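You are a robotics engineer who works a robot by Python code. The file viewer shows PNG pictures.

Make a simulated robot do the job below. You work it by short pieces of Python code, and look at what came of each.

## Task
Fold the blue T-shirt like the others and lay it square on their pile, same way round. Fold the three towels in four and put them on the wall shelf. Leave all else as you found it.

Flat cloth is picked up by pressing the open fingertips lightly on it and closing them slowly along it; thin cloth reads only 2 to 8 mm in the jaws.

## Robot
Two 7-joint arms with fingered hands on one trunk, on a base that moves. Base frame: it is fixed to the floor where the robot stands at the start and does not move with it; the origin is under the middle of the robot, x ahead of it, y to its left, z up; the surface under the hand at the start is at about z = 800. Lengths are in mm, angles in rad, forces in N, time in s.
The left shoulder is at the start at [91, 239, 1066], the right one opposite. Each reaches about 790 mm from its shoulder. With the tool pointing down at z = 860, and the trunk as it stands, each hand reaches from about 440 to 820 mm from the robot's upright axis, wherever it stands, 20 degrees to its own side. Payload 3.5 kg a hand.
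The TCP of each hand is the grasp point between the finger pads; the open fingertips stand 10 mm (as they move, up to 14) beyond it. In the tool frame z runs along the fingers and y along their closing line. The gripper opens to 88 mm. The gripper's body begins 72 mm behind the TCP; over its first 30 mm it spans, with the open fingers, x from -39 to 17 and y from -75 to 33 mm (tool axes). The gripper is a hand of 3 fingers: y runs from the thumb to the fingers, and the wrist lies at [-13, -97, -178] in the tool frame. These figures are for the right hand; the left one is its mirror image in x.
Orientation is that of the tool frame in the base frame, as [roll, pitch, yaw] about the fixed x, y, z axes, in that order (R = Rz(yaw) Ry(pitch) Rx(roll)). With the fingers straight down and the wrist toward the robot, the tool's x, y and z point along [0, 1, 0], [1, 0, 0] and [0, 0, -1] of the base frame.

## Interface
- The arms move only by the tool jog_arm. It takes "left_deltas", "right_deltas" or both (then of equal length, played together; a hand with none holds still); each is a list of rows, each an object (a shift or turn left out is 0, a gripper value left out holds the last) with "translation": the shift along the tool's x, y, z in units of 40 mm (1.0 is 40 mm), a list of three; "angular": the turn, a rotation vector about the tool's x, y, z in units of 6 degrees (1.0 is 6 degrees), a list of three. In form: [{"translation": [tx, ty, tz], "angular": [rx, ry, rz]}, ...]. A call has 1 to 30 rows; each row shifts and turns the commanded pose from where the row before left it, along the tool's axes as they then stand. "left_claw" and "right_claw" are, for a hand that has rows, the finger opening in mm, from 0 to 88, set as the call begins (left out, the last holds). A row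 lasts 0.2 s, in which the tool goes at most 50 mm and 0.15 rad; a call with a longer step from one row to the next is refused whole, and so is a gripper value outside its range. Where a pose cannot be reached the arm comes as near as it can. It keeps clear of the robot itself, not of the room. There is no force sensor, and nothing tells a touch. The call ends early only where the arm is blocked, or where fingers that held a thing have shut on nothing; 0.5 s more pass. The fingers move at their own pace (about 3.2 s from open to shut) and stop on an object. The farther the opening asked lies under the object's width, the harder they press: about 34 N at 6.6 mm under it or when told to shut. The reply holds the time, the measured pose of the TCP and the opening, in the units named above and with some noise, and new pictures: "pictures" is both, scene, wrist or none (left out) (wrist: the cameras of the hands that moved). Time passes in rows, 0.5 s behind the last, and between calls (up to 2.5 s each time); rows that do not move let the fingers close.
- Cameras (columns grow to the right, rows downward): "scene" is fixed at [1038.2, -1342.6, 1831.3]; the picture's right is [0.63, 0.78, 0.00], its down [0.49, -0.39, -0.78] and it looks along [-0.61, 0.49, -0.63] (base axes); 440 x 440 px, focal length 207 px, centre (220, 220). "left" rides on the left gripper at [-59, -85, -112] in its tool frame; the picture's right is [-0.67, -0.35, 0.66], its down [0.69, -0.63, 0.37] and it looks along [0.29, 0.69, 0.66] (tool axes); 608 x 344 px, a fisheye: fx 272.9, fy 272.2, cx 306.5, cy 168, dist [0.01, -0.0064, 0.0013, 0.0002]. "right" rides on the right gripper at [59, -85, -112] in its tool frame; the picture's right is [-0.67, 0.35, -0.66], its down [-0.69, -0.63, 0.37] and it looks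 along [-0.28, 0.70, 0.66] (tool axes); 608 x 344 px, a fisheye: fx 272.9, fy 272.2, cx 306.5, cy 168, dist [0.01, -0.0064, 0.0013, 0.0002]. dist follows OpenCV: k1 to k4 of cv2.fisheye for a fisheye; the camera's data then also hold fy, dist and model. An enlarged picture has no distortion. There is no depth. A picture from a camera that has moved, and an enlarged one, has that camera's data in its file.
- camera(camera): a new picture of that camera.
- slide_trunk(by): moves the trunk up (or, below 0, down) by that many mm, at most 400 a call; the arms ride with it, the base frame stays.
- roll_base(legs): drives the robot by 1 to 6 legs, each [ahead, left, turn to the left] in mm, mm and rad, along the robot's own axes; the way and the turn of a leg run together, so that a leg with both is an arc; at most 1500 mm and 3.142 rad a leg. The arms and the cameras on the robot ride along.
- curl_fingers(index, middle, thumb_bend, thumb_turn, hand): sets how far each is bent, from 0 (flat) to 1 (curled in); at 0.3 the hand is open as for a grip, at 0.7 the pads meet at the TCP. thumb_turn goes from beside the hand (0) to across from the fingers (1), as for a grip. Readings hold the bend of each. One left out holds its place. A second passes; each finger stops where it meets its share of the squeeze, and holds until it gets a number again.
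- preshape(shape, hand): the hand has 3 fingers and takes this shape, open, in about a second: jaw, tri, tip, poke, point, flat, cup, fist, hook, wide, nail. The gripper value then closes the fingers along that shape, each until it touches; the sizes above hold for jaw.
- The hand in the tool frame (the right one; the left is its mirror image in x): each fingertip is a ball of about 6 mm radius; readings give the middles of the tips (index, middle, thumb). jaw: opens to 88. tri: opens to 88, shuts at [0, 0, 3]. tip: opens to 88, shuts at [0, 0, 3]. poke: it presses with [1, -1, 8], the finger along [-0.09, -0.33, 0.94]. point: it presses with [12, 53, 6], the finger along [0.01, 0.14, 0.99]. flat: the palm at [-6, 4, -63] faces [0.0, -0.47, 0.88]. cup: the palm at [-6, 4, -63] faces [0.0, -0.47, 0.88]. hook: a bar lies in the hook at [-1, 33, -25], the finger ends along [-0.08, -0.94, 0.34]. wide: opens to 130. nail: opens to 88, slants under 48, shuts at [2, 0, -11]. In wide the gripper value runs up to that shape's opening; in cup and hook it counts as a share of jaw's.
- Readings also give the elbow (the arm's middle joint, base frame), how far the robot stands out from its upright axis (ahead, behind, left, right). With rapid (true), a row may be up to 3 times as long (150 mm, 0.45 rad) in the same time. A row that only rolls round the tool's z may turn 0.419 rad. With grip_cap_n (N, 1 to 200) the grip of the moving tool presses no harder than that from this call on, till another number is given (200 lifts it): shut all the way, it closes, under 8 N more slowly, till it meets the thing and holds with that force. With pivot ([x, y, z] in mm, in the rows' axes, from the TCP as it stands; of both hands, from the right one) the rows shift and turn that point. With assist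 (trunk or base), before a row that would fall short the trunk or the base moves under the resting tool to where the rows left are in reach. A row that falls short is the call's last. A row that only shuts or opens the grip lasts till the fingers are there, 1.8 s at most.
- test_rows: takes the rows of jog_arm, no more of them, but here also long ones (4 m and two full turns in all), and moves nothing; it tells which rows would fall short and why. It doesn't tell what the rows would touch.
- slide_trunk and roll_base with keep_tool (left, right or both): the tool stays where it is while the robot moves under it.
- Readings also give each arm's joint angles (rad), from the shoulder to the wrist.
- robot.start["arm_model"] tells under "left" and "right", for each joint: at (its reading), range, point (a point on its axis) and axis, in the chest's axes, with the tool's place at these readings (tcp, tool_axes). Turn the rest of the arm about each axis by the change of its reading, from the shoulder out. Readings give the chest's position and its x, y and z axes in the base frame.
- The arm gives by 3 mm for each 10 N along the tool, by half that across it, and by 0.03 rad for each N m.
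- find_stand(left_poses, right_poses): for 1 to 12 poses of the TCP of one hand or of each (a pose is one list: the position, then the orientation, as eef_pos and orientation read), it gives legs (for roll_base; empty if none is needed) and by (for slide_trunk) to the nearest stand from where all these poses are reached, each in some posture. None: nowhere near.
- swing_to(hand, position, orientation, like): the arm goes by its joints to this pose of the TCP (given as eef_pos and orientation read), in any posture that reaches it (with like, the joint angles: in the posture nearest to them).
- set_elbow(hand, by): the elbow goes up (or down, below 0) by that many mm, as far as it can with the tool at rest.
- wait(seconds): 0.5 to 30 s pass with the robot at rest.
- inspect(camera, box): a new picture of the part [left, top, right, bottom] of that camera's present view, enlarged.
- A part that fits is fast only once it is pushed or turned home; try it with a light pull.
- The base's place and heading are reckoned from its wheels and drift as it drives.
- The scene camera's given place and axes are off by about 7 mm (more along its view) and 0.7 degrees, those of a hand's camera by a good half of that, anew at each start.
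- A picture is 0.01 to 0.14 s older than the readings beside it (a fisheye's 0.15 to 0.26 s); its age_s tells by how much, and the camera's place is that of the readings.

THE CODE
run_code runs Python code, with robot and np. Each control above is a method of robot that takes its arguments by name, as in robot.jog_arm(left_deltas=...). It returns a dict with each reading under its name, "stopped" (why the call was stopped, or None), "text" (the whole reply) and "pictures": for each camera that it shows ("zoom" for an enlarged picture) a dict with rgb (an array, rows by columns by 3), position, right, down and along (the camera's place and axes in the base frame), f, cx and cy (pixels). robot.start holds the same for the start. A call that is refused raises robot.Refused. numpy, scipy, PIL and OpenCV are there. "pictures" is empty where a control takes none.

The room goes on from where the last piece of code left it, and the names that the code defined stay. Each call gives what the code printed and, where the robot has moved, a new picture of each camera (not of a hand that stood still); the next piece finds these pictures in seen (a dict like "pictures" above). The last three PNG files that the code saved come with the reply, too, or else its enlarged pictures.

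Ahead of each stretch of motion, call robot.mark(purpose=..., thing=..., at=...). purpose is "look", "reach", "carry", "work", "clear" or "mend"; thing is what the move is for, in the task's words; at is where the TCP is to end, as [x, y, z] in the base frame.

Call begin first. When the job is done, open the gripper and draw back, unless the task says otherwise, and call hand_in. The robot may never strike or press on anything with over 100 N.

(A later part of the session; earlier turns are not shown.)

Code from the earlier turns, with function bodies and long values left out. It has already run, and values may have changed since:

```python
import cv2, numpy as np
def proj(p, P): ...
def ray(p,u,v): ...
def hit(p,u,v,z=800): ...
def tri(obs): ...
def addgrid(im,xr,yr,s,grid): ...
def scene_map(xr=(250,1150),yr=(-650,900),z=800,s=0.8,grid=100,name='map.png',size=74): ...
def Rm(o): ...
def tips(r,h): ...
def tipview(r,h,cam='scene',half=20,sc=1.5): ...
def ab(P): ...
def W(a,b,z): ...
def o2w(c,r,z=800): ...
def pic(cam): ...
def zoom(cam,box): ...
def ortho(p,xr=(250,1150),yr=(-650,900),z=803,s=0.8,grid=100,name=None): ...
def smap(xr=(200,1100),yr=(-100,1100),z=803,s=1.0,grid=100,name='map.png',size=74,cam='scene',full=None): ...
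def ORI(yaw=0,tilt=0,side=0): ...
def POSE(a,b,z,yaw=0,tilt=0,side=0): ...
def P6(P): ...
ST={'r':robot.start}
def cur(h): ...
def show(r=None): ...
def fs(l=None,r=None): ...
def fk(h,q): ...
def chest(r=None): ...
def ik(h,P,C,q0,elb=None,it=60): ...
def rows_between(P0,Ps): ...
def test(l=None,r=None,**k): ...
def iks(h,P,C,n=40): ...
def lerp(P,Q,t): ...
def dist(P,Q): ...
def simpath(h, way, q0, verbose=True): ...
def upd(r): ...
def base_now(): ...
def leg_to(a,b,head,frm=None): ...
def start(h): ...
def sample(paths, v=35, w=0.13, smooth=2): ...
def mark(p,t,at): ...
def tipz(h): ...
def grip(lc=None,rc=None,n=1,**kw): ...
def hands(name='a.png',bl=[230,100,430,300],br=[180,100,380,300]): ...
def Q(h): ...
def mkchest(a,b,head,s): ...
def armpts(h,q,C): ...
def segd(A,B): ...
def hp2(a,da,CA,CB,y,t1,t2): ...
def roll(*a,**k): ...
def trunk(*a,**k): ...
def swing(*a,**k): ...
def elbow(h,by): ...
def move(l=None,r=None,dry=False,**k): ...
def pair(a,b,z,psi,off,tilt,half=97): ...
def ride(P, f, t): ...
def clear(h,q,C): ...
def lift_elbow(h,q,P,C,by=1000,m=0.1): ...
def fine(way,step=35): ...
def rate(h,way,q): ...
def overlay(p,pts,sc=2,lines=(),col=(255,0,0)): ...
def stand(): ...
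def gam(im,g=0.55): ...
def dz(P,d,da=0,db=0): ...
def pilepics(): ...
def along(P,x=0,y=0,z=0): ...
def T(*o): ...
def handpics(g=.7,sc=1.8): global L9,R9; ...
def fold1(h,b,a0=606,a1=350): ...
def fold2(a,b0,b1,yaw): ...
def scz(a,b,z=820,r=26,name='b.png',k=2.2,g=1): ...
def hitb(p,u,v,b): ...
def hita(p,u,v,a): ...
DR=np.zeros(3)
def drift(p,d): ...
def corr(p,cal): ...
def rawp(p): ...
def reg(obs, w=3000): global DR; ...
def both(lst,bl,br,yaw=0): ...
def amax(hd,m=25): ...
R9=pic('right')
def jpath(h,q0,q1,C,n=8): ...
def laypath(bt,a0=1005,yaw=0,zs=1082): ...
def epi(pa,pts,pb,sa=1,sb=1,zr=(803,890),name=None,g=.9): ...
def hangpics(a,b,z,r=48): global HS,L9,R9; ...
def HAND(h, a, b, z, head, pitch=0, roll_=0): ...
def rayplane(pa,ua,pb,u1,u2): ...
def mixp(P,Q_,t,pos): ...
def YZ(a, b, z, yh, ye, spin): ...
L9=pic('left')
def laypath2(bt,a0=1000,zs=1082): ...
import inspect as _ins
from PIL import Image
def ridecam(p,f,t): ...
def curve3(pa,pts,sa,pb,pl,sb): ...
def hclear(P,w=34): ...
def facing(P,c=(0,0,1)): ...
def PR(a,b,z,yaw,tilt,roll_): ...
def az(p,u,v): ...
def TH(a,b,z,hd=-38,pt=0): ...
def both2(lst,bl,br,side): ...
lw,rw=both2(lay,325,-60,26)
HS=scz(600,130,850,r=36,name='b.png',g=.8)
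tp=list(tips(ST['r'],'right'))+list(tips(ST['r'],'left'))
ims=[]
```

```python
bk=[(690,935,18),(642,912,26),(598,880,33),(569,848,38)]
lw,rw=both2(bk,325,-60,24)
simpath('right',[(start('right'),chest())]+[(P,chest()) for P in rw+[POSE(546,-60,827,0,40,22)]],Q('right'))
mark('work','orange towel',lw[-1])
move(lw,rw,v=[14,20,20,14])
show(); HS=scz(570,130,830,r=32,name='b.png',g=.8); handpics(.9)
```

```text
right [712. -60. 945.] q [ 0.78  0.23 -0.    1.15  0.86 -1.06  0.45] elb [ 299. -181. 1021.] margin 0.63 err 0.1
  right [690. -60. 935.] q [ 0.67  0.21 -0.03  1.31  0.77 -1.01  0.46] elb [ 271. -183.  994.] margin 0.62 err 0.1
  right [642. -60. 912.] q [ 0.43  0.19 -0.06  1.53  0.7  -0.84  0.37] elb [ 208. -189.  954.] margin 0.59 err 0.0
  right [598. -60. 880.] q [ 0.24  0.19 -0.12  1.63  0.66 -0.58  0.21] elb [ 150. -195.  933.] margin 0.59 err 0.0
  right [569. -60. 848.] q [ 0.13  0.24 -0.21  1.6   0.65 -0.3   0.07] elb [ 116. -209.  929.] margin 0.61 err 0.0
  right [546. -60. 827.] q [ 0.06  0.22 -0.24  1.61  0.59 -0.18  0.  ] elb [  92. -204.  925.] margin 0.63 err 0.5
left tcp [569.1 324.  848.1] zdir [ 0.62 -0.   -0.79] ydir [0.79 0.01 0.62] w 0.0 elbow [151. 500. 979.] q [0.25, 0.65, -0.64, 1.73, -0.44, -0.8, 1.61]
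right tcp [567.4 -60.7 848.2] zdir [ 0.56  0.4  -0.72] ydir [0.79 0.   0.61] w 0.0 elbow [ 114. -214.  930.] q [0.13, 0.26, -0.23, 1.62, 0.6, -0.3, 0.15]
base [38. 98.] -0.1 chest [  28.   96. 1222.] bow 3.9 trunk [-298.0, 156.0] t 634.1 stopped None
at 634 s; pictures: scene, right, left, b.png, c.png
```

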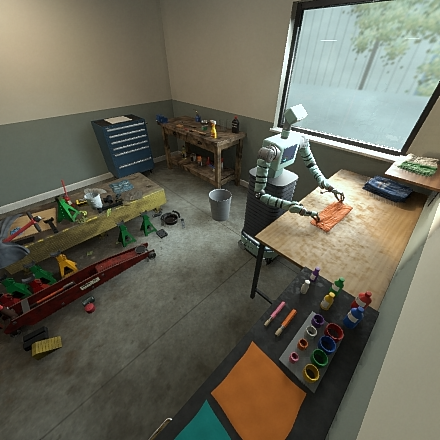

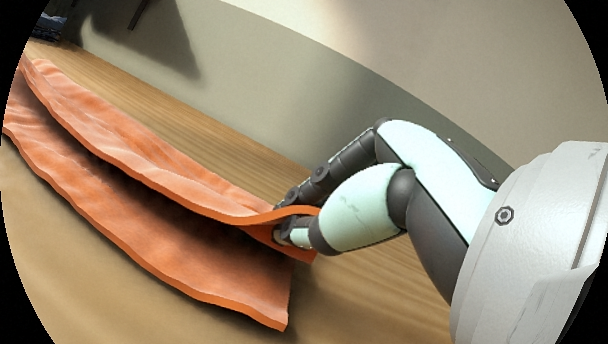

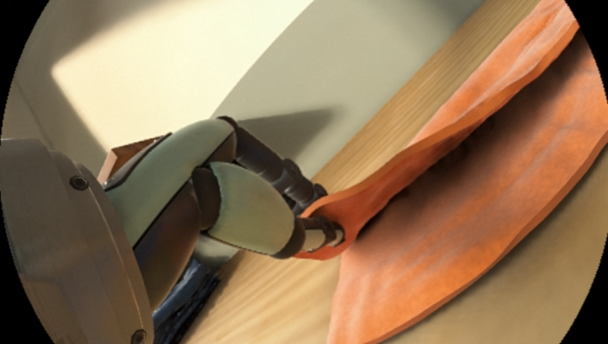

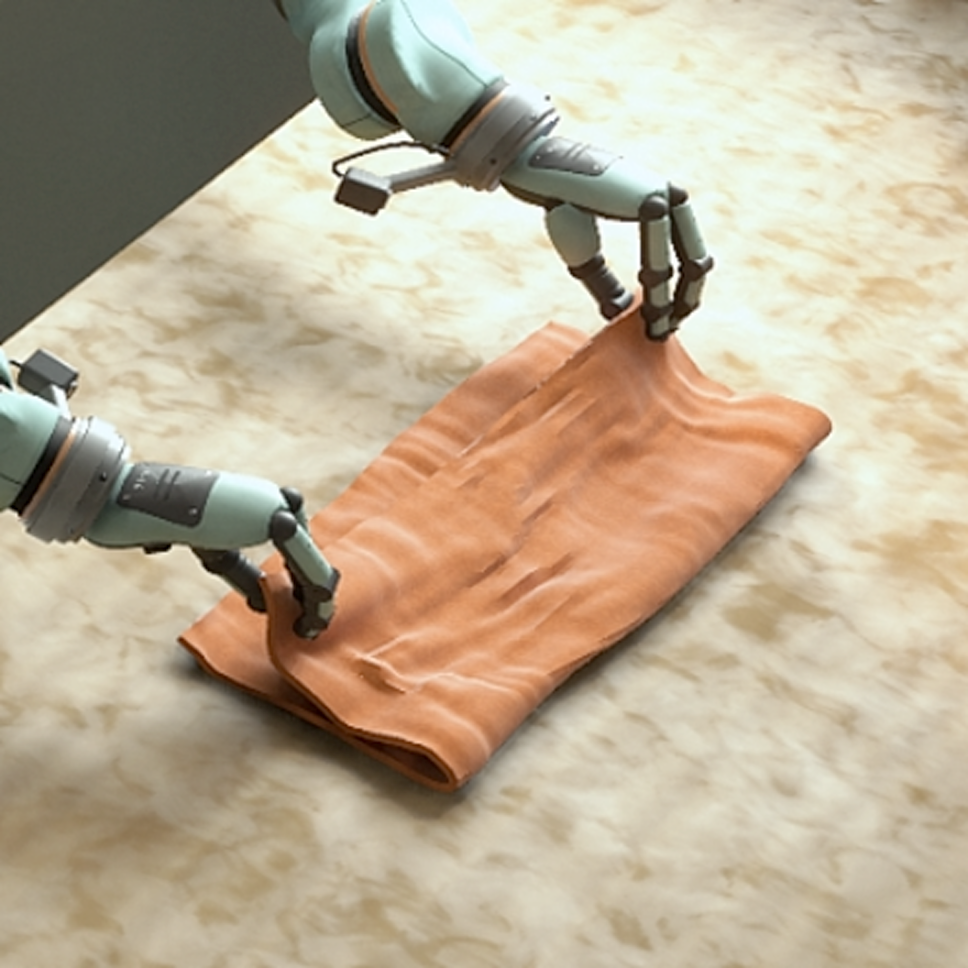

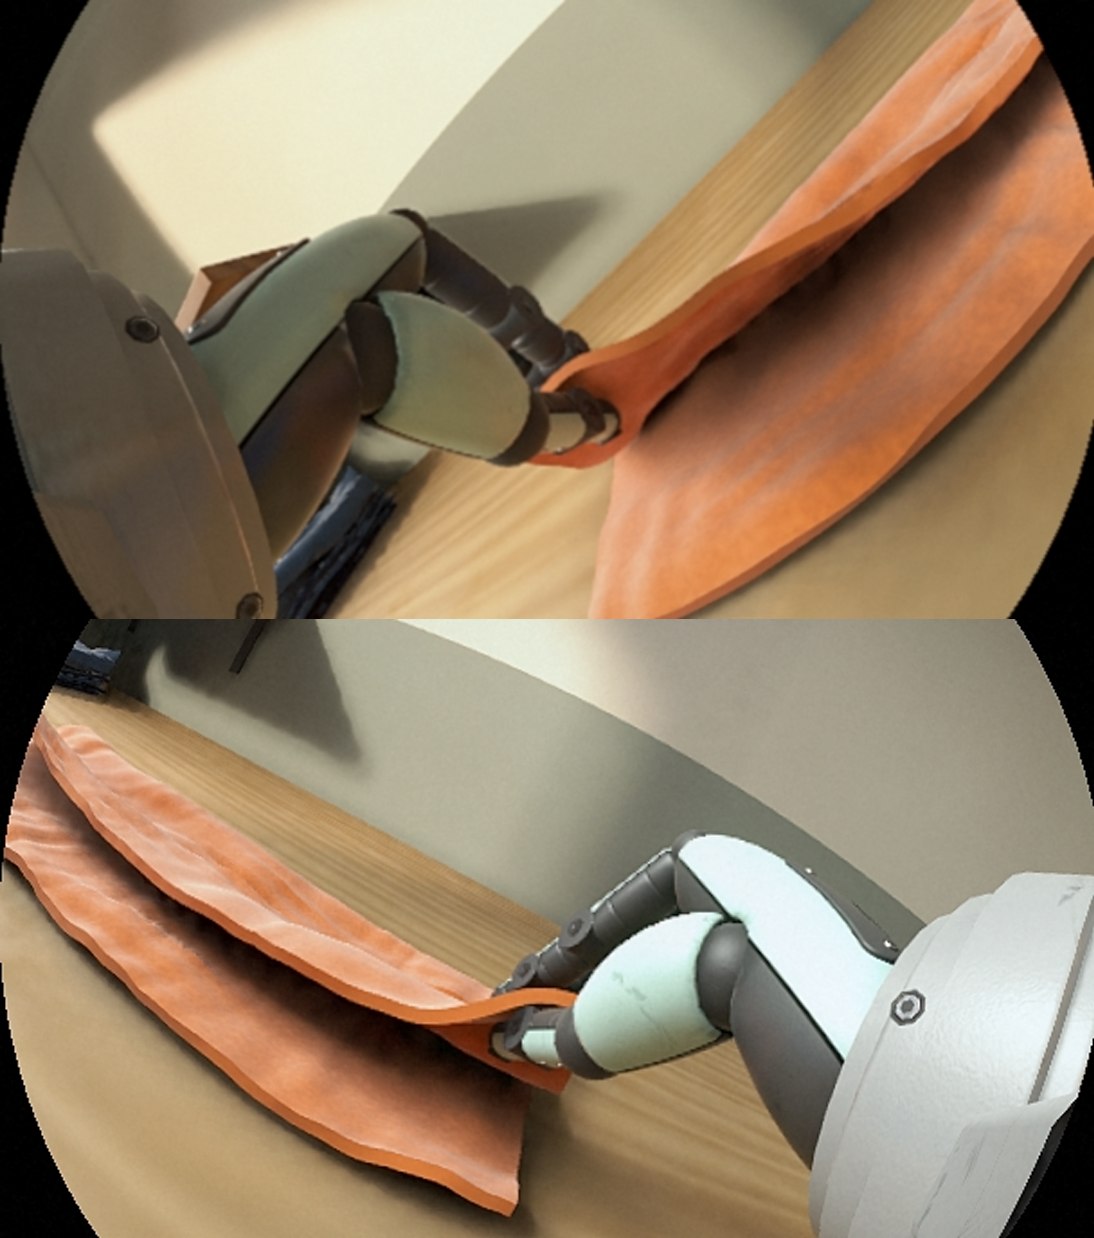

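```python
print('R',[ab(hit(R9,u/1.8,(v-619)/1.8,806)).round().tolist() for u,v in [(513,1212),(440,1178),(370,1155),(280,1110),(150,1005),(50,912)]],'side',[ab(hit(R9,u/1.8,(v-619)/1.8,808)).round().tolist() for u,v in [(520,1160),(528,1095)]])
print('L',[ab(hit(L9,u/1.8,v/1.8,806)).round().tolist() for u,v in [(690,608),(780,555),(870,490),(960,405),(1050,305)]],'side',[ab(hit(L9,u/1.8,v/1.8,808)).round().tolist() for u,v in [(591,610),(600,540),(615,470)]])
for n,(u,v,z_) in dict(rc=(179,639,810),lc=(552,322,809),mid=(385,450,809),foldR=(462,778,812),foldM=(560,680,812),foldM2=(690,575,812),foldL=(830,428,814)).items():
    print(n,ab(hit(HS,u/2.2,v/2.2,z_)).round())
zl,zr=hands('a.png',[250,150,400,300],[220,150,370,300])
```

```text
R [[528.0, -81.0, 806.0], [527.0, -59.0, 806.0], [522.0, -40.0, 806.0], [517.0, -15.0, 806.0], [517.0, 36.0, 806.0], [512.0, 93.0, 806.0]] side [[550.0, -79.0, 808.0], [593.0, -76.0, 808.0]]
L [[510.0, 320.0, 806.0], [509.0, 295.0, 806.0], [509.0, 271.0, 806.0], [509.0, 246.0, 806.0], [509.0, 216.0, 806.0]] side [[526.0, 351.0, 808.0], [556.0, 350.0, 808.0], [591.0, 345.0, 808.0]]
rc [507. -80. 810.]
lc [515. 344. 809.]
mid [505. 153. 809.]
foldR [653. -81. 812.]
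foldM [654.  26. 812.]
foldM2 [665. 159. 812.]
foldL [666. 344. 814.]
at 634 s; pictures: a.png
```

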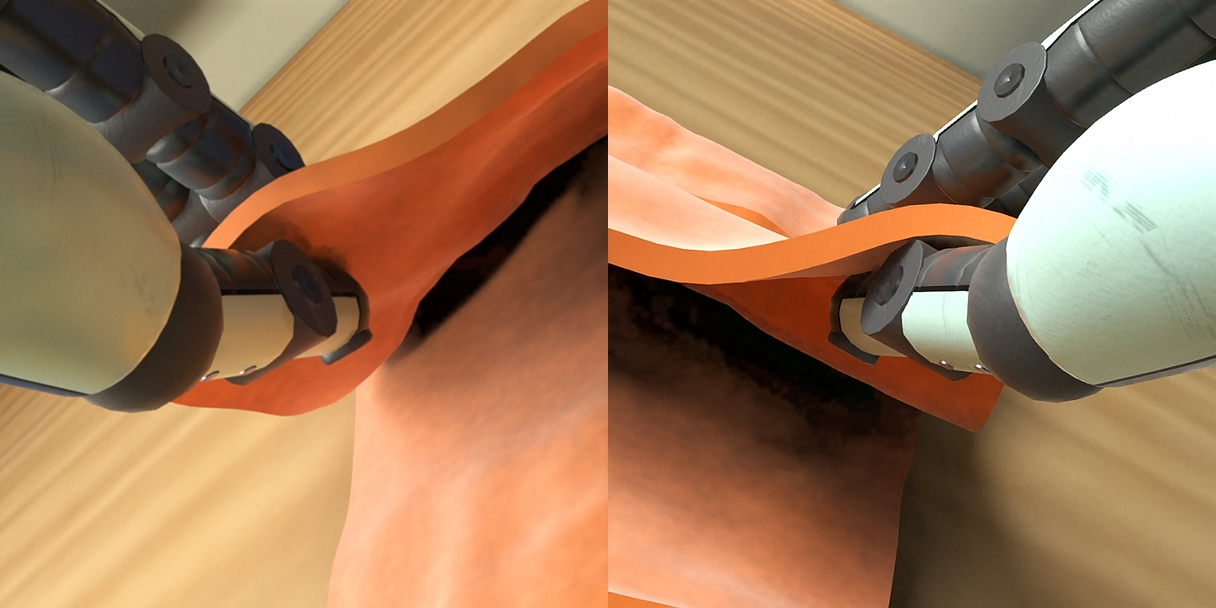

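```python
aL,aR=538,548
fl=POSE(aL,325,827,0,40); fr=POSE(aR,-58,828,0,40,22)
mark('work','orange towel',fl)
move([fl],[fr],v=9)
print(tipz('left'),tipz('right'))
mark('clear','orange towel',POSE(aL-19,325,895))
move([POSE(aL+3,325,836,0,40),POSE(aL-12,325,850,0,40),POSE(aL-22,325,895,0,36)],[POSE(aR+3,-58,837,0,40,22),POSE(aR-13,-62,851,0,40,22),POSE(aR-24,-68,896,0,36,15)],v=[2,7,14],lc=42,rc=42)
show(); HS=scz(580,130,830,r=32,name='b.png',g=.8); handpics(.9)
```

```text
[[543.3, 319.0, 826.4], [542.4, 332.4, 824.6], [534.1, 323.4, 818.2]] [[546.8, -51.2, 827.5], [551.5, -63.3, 823.1], [541.6, -57.8, 817.9]]
left tcp [516.2 324.4 894.8] zdir [ 0.59 -0.   -0.81] ydir [ 0.81 -0.    0.59] w 42.1 elbow [117. 528. 992.] q [0.14, 0.75, -0.59, 2.05, -0.21, -0.99, 1.49]
right tcp [522.4 -67.9 896.6] zdir [ 0.57  0.26 -0.78] ydir [ 0.81 -0.    0.59] w 41.2 elbow [  66. -171.  920.] q [-0.02, 0.1, -0.14, 1.98, 0.34, -0.67, 0.32]
base [38. 98.] -0.1 chest [  28.   97. 1223.] bow 3.9 trunk [-298.0, 156.0] t 639.2 stopped None
at 639 s; pictures: scene, right, left, b.png, c.png
```

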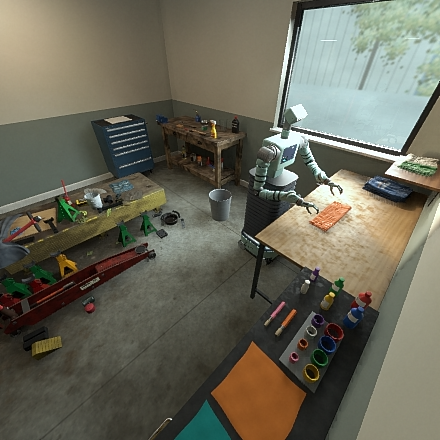

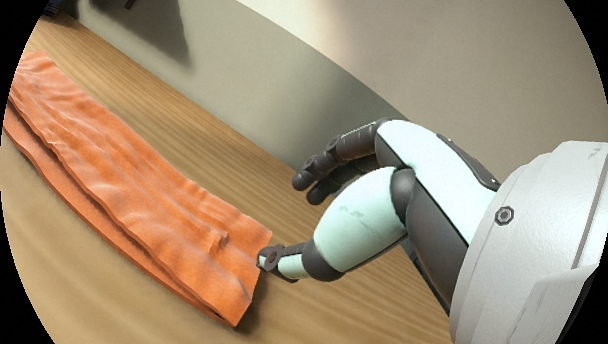

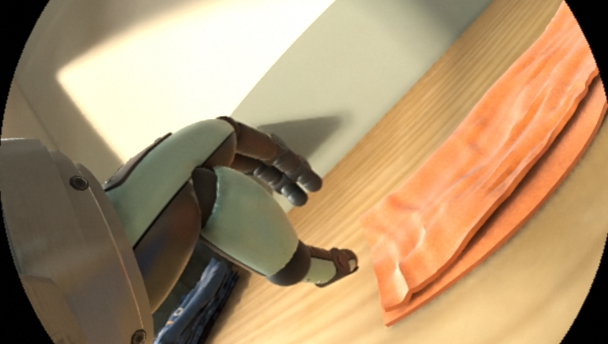

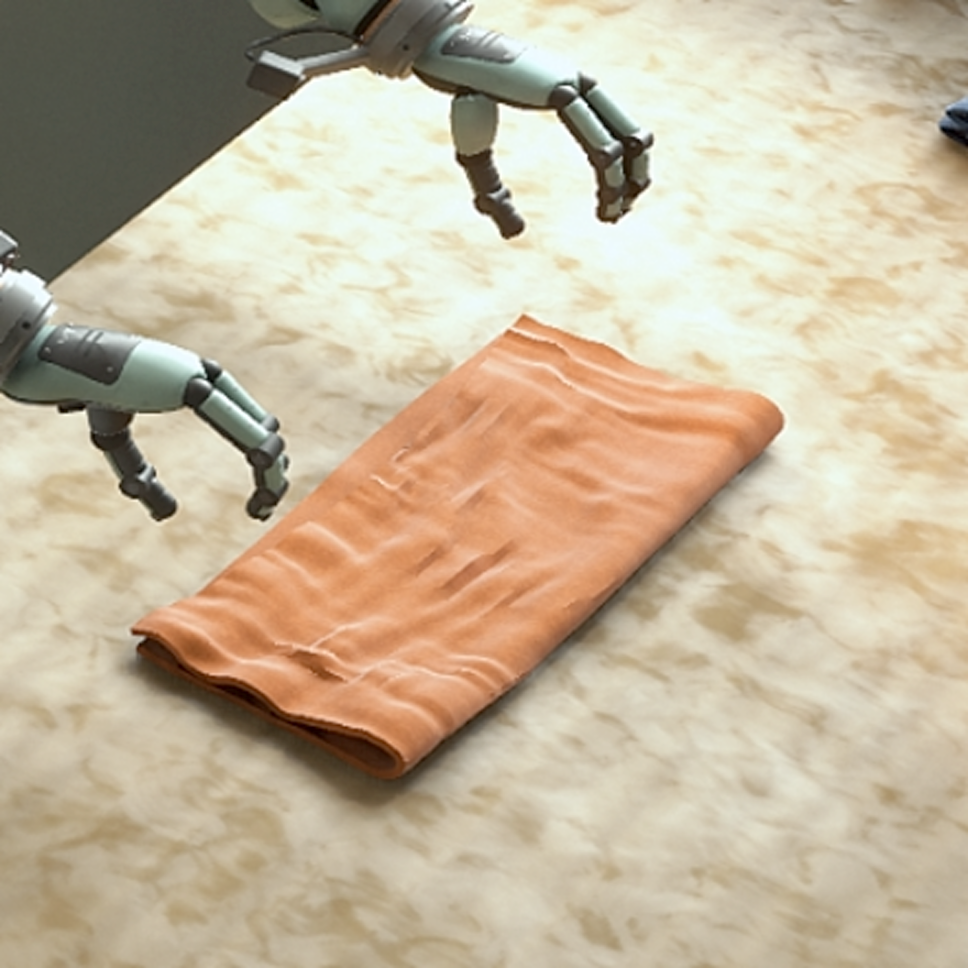

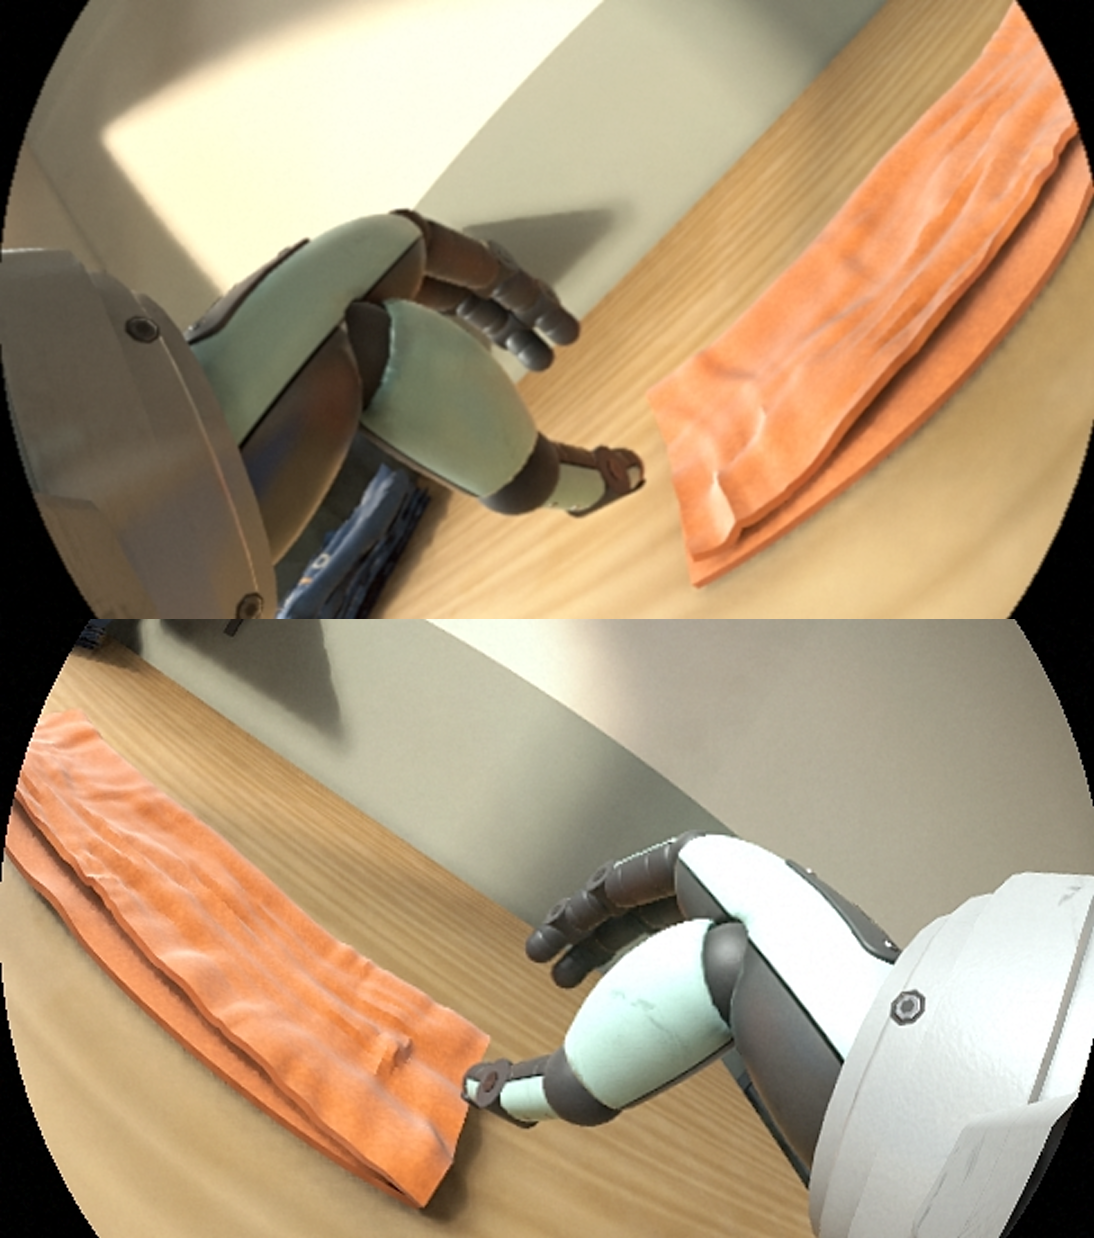

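```python
tr,tl=tips(ST['r'],'right'),tips(ST['r'],'left')
print(ab(tr).round(),ab(tl).round())
obs=[(HS,166/2.2,509/2.2,tr[2]),(HS,260/2.2,508/2.2,tr[1]),(HS,513/2.2,228/2.2,tl[2]),(HS,608/2.2,212/2.2,tl[0])]
cR=hit(R9,420/1.8,(1207-619)/1.8,809); cL=hit(L9,697/1.8,586/1.8,806); print(ab(cR).round(),ab(cL).round())
obs+=[(HS,138/2.2,650/2.2,cR)]
DRold=DR.copy(); reg(obs,w=300)
HS=scz(580,130,830,r=32,name=None)
Image.fromarray(gam(overlay(HS,list(tr)+list(tl)+[cR,cL],sc=2.2),.8)).save('b.png')
print('R fold',ab(hit(R9,489/1.8,(1037-619)/1.8,816)).round(),'L fold',ab(hit(L9,648/1.8,397/1.8,816)).round(),'L top corner',ab(hit(L9,692/1.8,555/1.8,812)).round(),'R top corner',ab(hit(R9,425/1.8,(1203-619)/1.8,816)).round())
print('L top edge',[ab(hit(L9,u/1.8,v/1.8,814)).round().tolist() for u,v in [(800,480),(900,365),(1000,235)]],'L low edge',[ab(hit(L9,u/1.8,v/1.8,806)).round().tolist() for u,v in [(830,495),(950,392),(1040,280)]])
```

```text
[[546. -62. 912.]
 [547. -76. 908.]
 [502. -67. 878.]] [[540. 320. 908.]
 [539. 332. 908.]
 [495. 324. 876.]]
[512. -78. 809.] [508. 348. 806.]
DR [12.2 19.4] 2.15 res [ 0.5  2.3  1.1  3.7 -1.3 -0.3  0.8  1.  -1.2 -6.5  0.8]
R fold [660. -82. 816.] L fold [657. 352. 816.] L top corner [518. 344. 812.] R top corner [508. -77. 816.]
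L top edge [[515.0, 293.0, 814.0], [525.0, 240.0, 814.0], [532.0, 173.0, 814.0]] L low edge [[507.0, 288.0, 806.0], [505.0, 234.0, 806.0], [507.0, 180.0, 806.0]]
at 639 s; pictures: b.png
```

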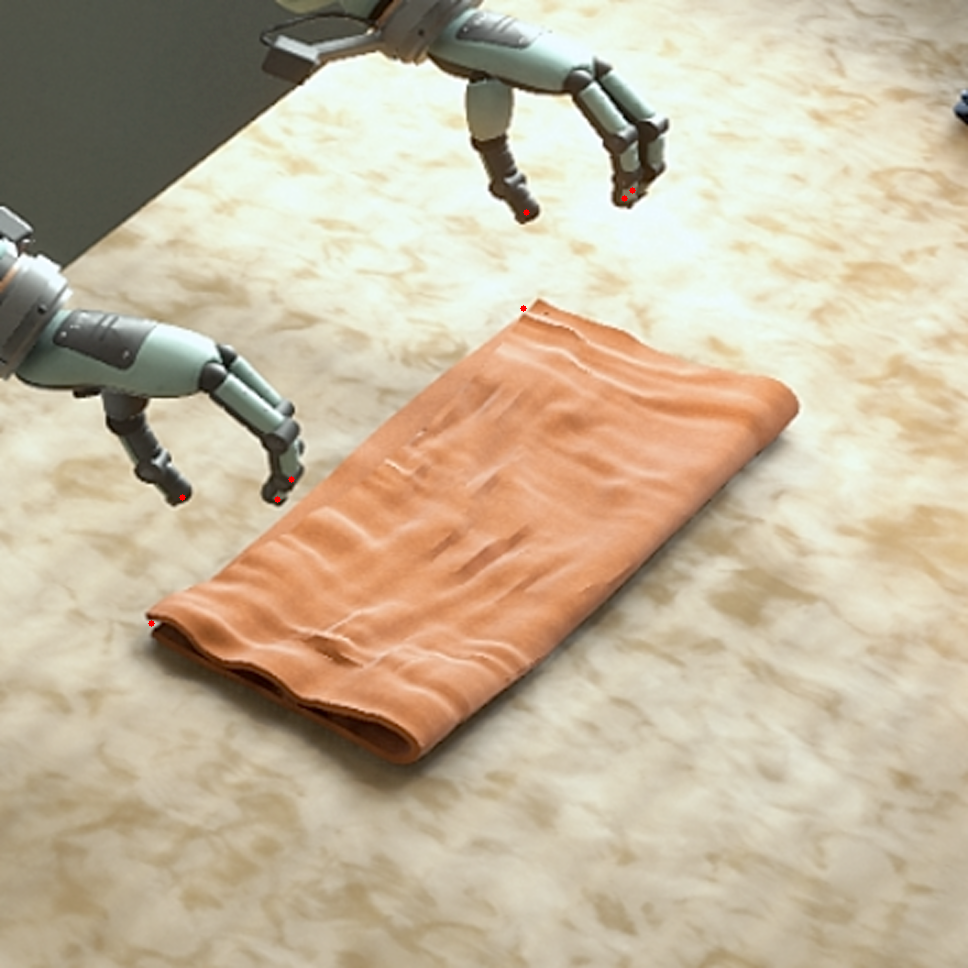

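```python
Pp=POSE(587,119,814.5,-90,1.2)
mark('reach','orange towel',Pp)
roll((18,300,-45))
Pa=POSE(584,119,862,-90,5)
simpath('left',[(start('left'),chest()),(Pa,chest()),(Pp,chest()),(POSE(587,125,1085,-90,10),chest())],Q('left'))
move([Pa],v=22,w=.11,lc=66)
show(); print(tipz('left'))
HS=scz(585,130,830,r=32,name='b.png',g=.8); L9=pic('left'); Image.fromarray(cv2.resize(L9['rgb'],None,fx=2,fy=2,interpolation=cv2.INTER_CUBIC)).save('c.png')
```

```text
left [519. 124. 894.] q [ 0.15  0.75 -0.59  2.03 -0.21 -0.98  1.49] elb [377. 548. 992.] margin 0.48 err 0.0
  left [584. 119. 862.] q [ 1.63  0.97 -2.43  1.45  0.98  0.35  0.66] elb [ 511.  371. 1267.] margin 0.13 err 0.2
  left [587. 119. 814.] q [ 1.54  0.84 -2.47  1.3   0.96  0.38  0.72] elb [ 506.  342. 1233.] margin 0.09 err 0.0
  left [ 587.  125. 1085.] q [ 2.21  1.3  -2.53  1.72 -0.05  0.42  1.71] elb [ 475.  461. 1395.] margin 0.03 err 0.1
left tcp [583.3 119.3 861.8] zdir [ 0.   -0.09 -1.  ] ydir [-0.   -1.    0.09] w 65.5 elbow [ 515.  380. 1266.] q [1.61, 1.0, -2.38, 1.48, 0.96, 0.3, 0.66]
right tcp [ 249.1 -159.2  896.3] zdir [ 0.59 -0.21 -0.78] ydir [ 0.58 -0.57  0.59] w 41.2 elbow [-150.   87.  920.] q [-0.03, 0.1, -0.14, 1.98, 0.34, -0.67, 0.32]
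base [ 16. 299.] -44.5 chest [  12.  305. 1223.] bow 3.9 trunk [-298.0, 156.0] t 644.7 stopped None
[[577.9, 80.3, 861.3], [592.1, 81.2, 862.2], [583.2, 158.7, 855.5]]
at 645 s; pictures: scene, right, left, b.png, c.png
```

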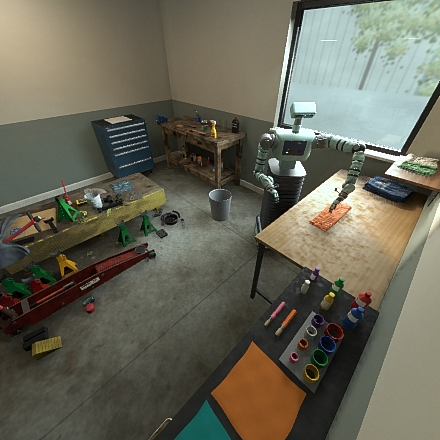

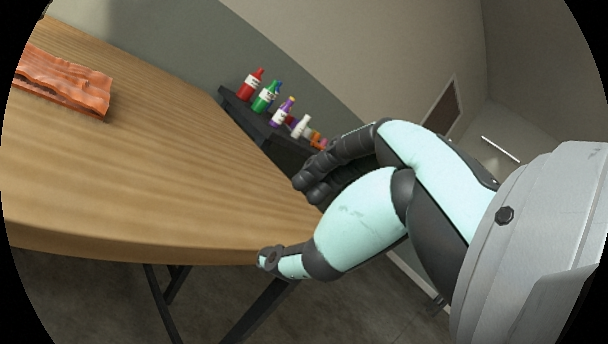

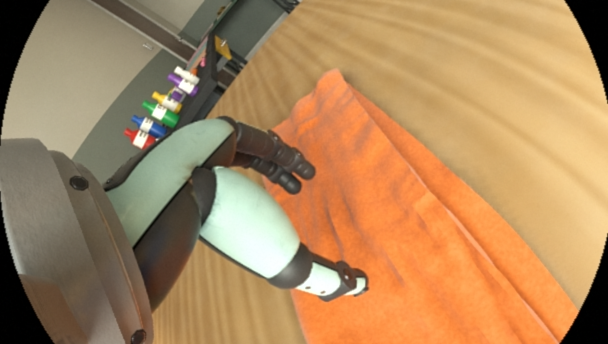

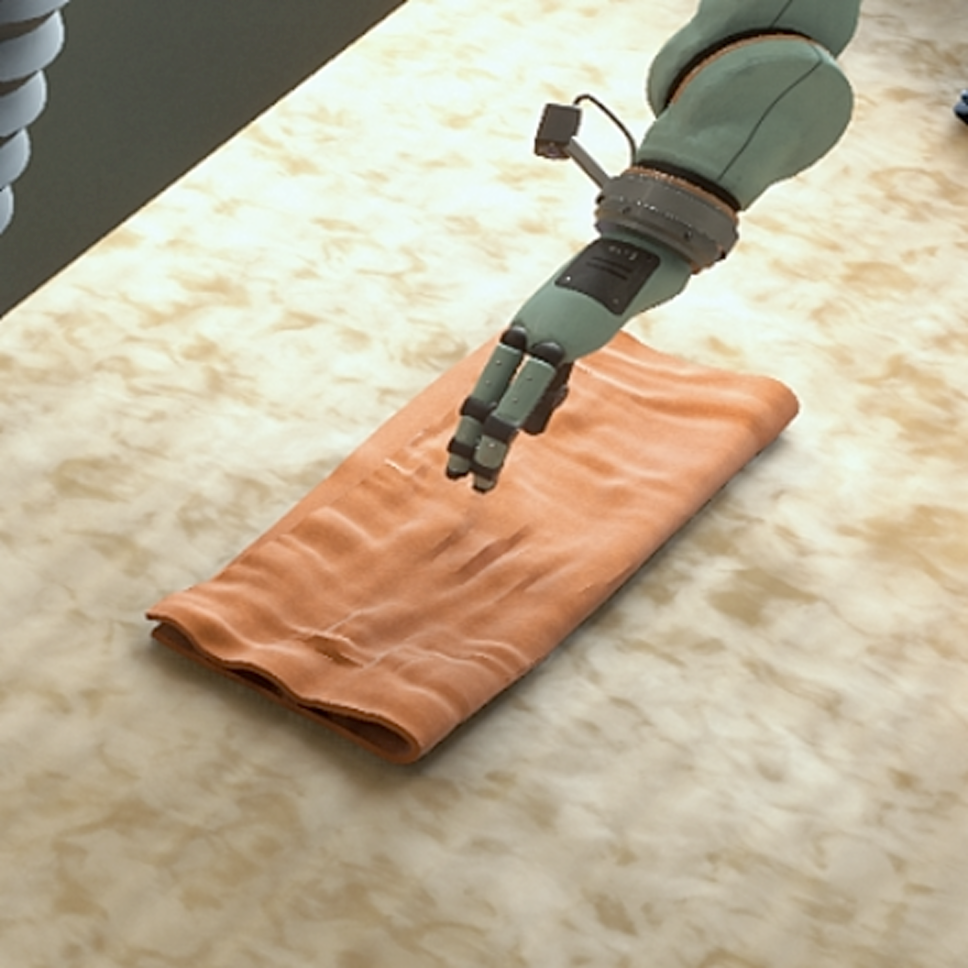

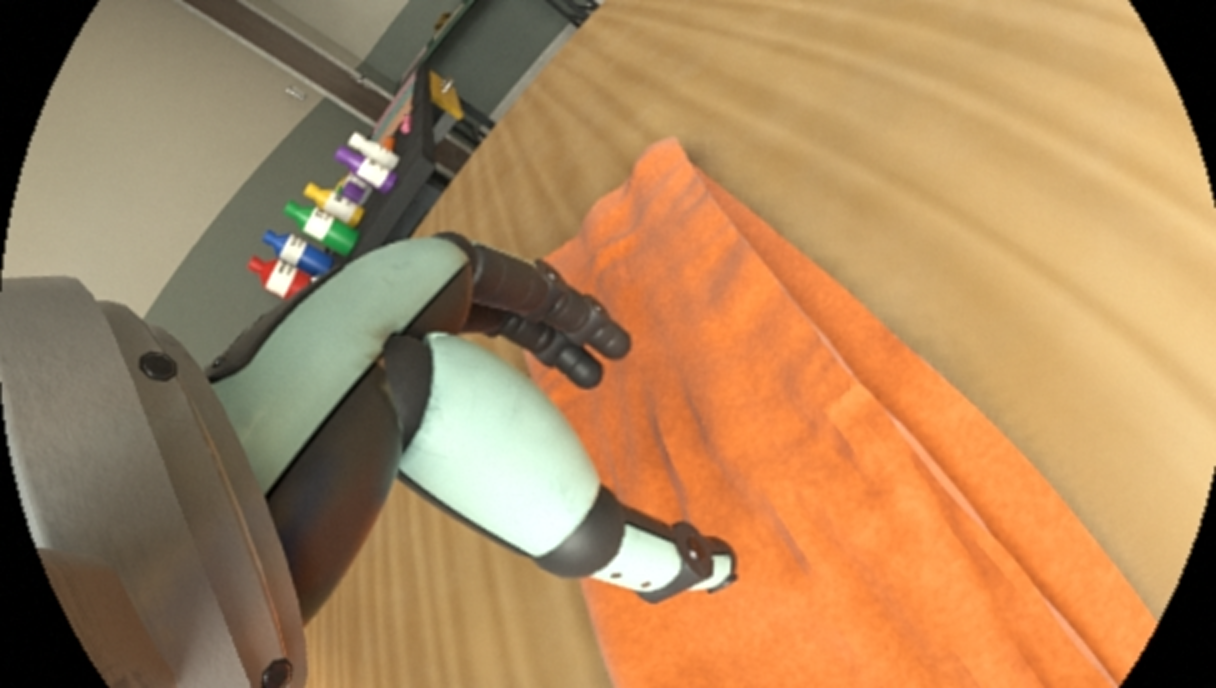

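```python
R9=pic('right')
print('corner',ab(hit(L9,675/2,138/2,818)).round(),'R cam',ab(hit(R9,105,116,808)).round(),ab(hit(R9,112,79,818)).round())
print('tri corner',T((L9,675/2,138/2),(R9,106,112)))
print('low edge',[ab(hit(L9,u/2,v/2,807)).round().tolist() for u,v in [(760,218),(900,340),(1050,490),(1150,610)]])
print('top edge',[ab(hit(L9,u/2,v/2,816)).round().tolist() for u,v in [(760,260),(860,385),(1000,545),(1110,680)]])
print('fold',[ab(hit(L9,u/2,v/2,815)).round().tolist() for u,v in [(585,590),(612,680),(527,362)]])
Image.fromarray(gam(overlay(HS,list(tips(ST['r'],'left')),sc=2.2),.8)).save('b.png')
move([Pp,POSE(587,119,900,-90,2),POSE(587,125,1085,-90,10)],dry=True)
```

```text
corner [510. -61. 818.] R cam [513. -84. 808.] [653. -85. 818.]
tri corner ([510.0, -81.0, 811.0], 3.8)
low edge [[513.0, 26.0, 807.0], [511.0, 119.0, 807.0], [508.0, 188.0, 807.0], [507.0, 233.0, 807.0]]
top edge [[527.0, 55.0, 816.0], [530.0, 126.0, 816.0], [528.0, 191.0, 816.0], [525.0, 238.0, 816.0]]
fold [[658.0, 119.0, 815.0], [659.0, 158.0, 815.0], [654.0, -19.0, 815.0]]
10 rows: every row is in reach
at 645 s; pictures: scene, b.png
```

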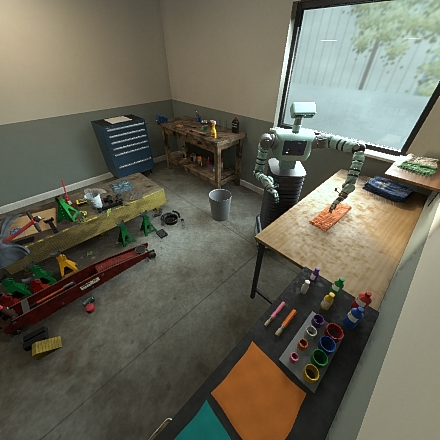

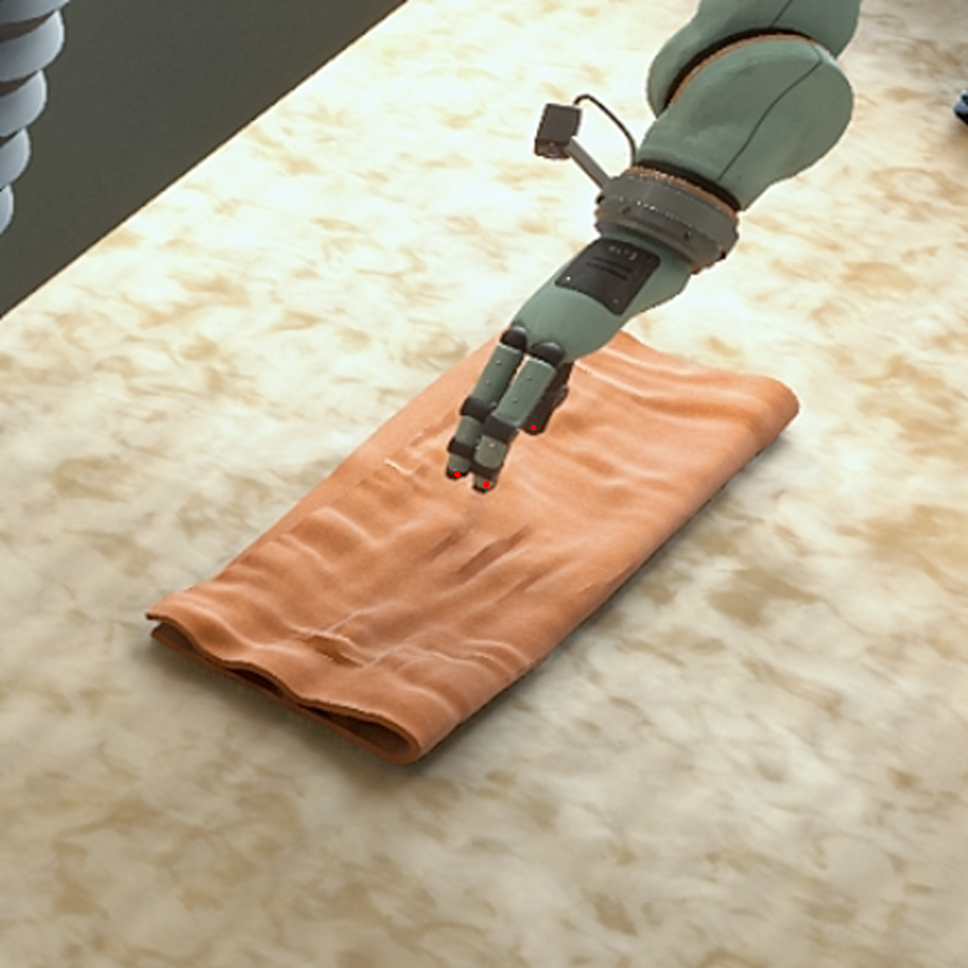

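```python
Pp=POSE(586,118,814.5,-90,1.2)
move([POSE(586,118,826,-90,1.5),Pp],v=[14,5])
print(tipz('left'))
mark('work','orange towel',Pp)
move([Pp],lc=0,hold=12,grip_cap_n=20)
show(); print(tipz('left'))
HS=scz(585,130,830,r=32,name='b.png',g=.8); L9=pic('left'); Image.fromarray(cv2.resize(L9['rgb'],None,fx=2,fy=2,interpolation=cv2.INTER_CUBIC)).save('c.png')
```

```text
[[580.2, 79.3, 813.8], [593.8, 79.4, 813.4], [584.8, 157.1, 811.7]]
left tcp [585.5 118.2 816.1] zdir [ 0.   -0.02 -1.  ] ydir [-0.   -1.    0.02] w 0.8 elbow [ 513.  361. 1230.] q [1.5, 0.9, -2.35, 1.34, 0.78, 0.28, 0.85]
right tcp [ 248.8 -159.1  896.4] zdir [ 0.59 -0.21 -0.78] ydir [ 0.58 -0.57  0.59] w 41.2 elbow [-150.   87.  920.] q [-0.03, 0.1, -0.14, 1.98, 0.34, -0.67, 0.32]
base [ 16. 299.] -44.5 chest [  12.  305. 1223.] bow 3.9 trunk [-298.0, 156.0] t 651.7 stopped None
[[580.8, 117.2, 813.6], [591.8, 116.4, 813.0], [585.2, 136.4, 813.2]]
at 652 s; pictures: scene, left, b.png, c.png
```

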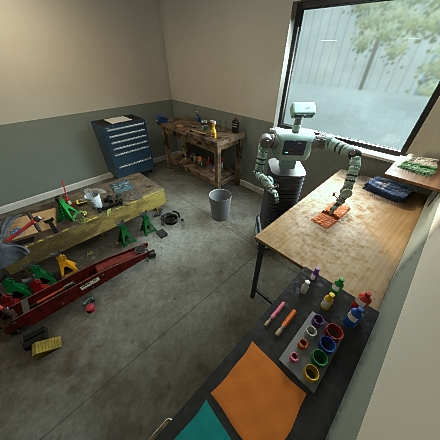

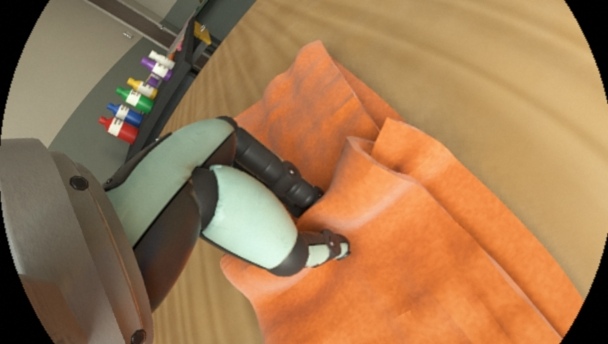

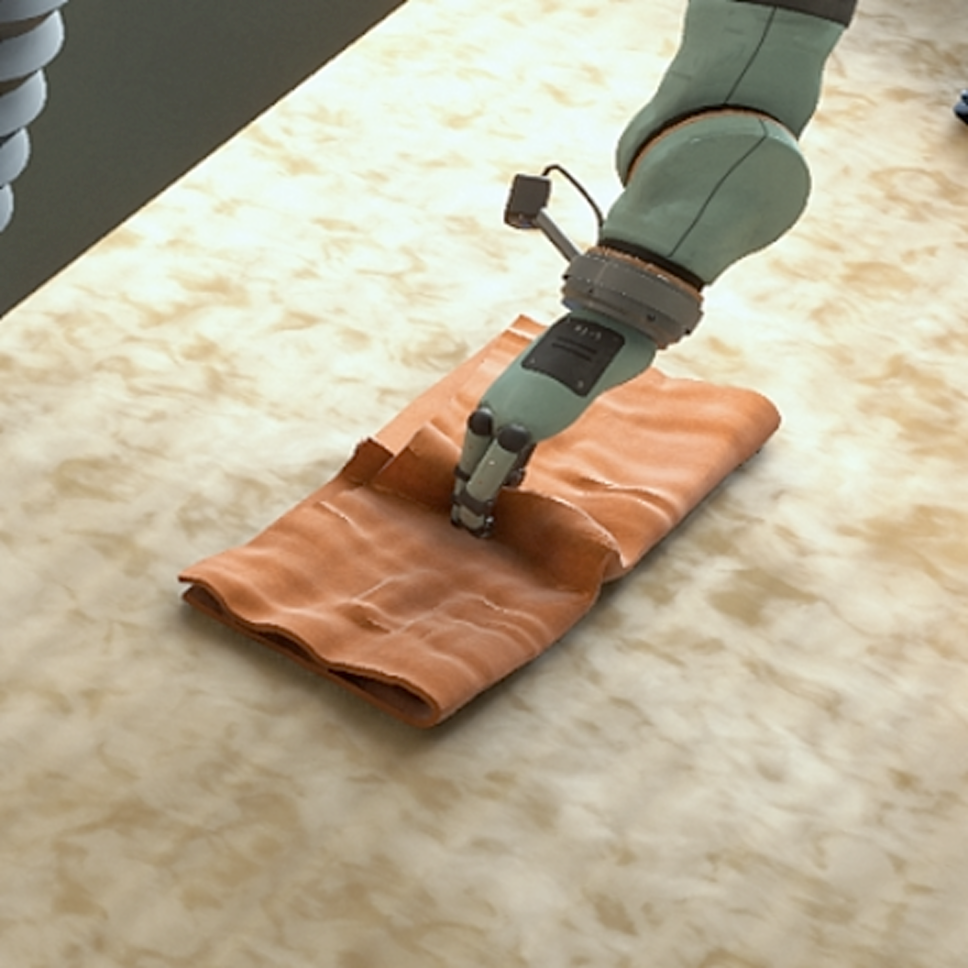

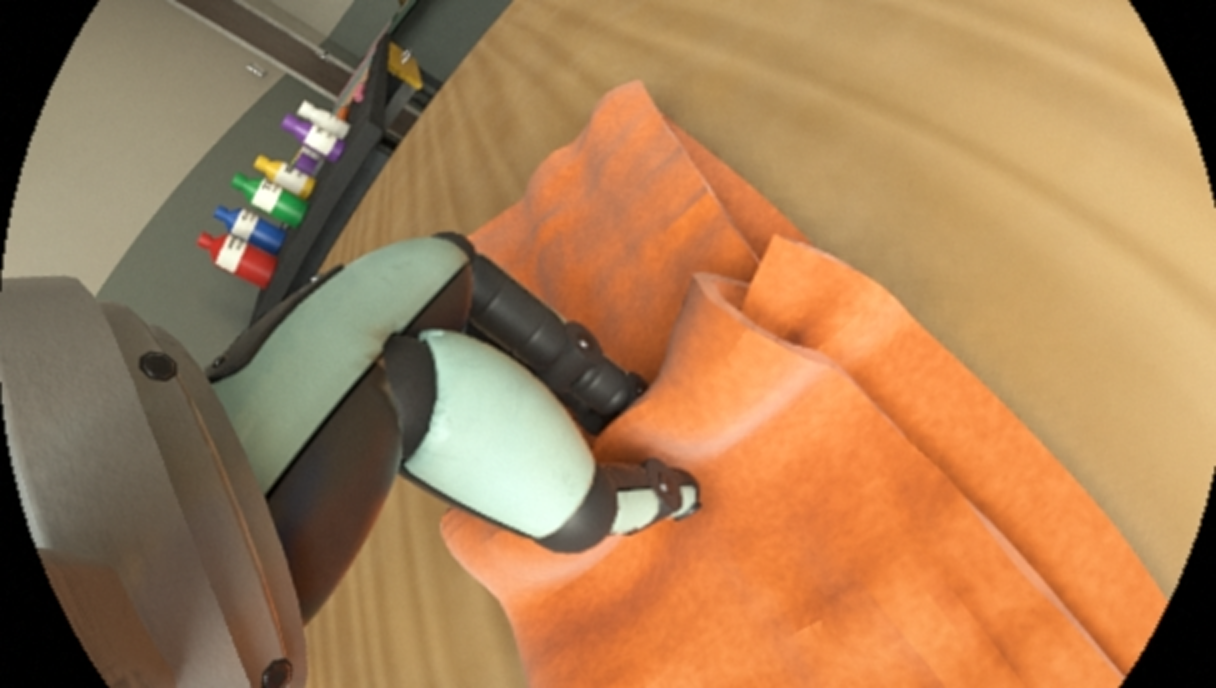

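```python
up=[POSE(586,120,850,-90,1.5),POSE(586,124,1000,-90,5),POSE(586,128,1085,-88,12)]
mark('work','orange towel',up[-1])
move(up,v=[9,20,20],hold=1)
show(); print(tipz('left'))
HS=scz(585,128,980,r=26,name='b.png',g=.8); handpics(.9)
```

```text
left tcp [ 585.6  129.  1084.9] zdir [ 0.01 -0.21 -0.98] ydir [ 0.04 -0.98  0.21] w 0.0 elbow [ 474.  472. 1398.] q [2.26, 1.33, -2.58, 1.78, 0.09, 0.35, 1.63]
right tcp [ 249.3 -159.2  896.2] zdir [ 0.58 -0.21 -0.78] ydir [ 0.58 -0.57  0.59] w 41.2 elbow [-150.   87.  919.] q [-0.02, 0.1, -0.14, 1.98, 0.34, -0.67, 0.32]
base [ 16. 299.] -44.5 chest [  12.  305. 1222.] bow 3.9 trunk [-298.0, 156.0] t 656.1 stopped None
[[579.9, 125.9, 1081.4], [593.5, 125.3, 1080.0], [585.0, 144.2, 1078.7]]
at 657 s; pictures: scene, left, b.png, c.png
```

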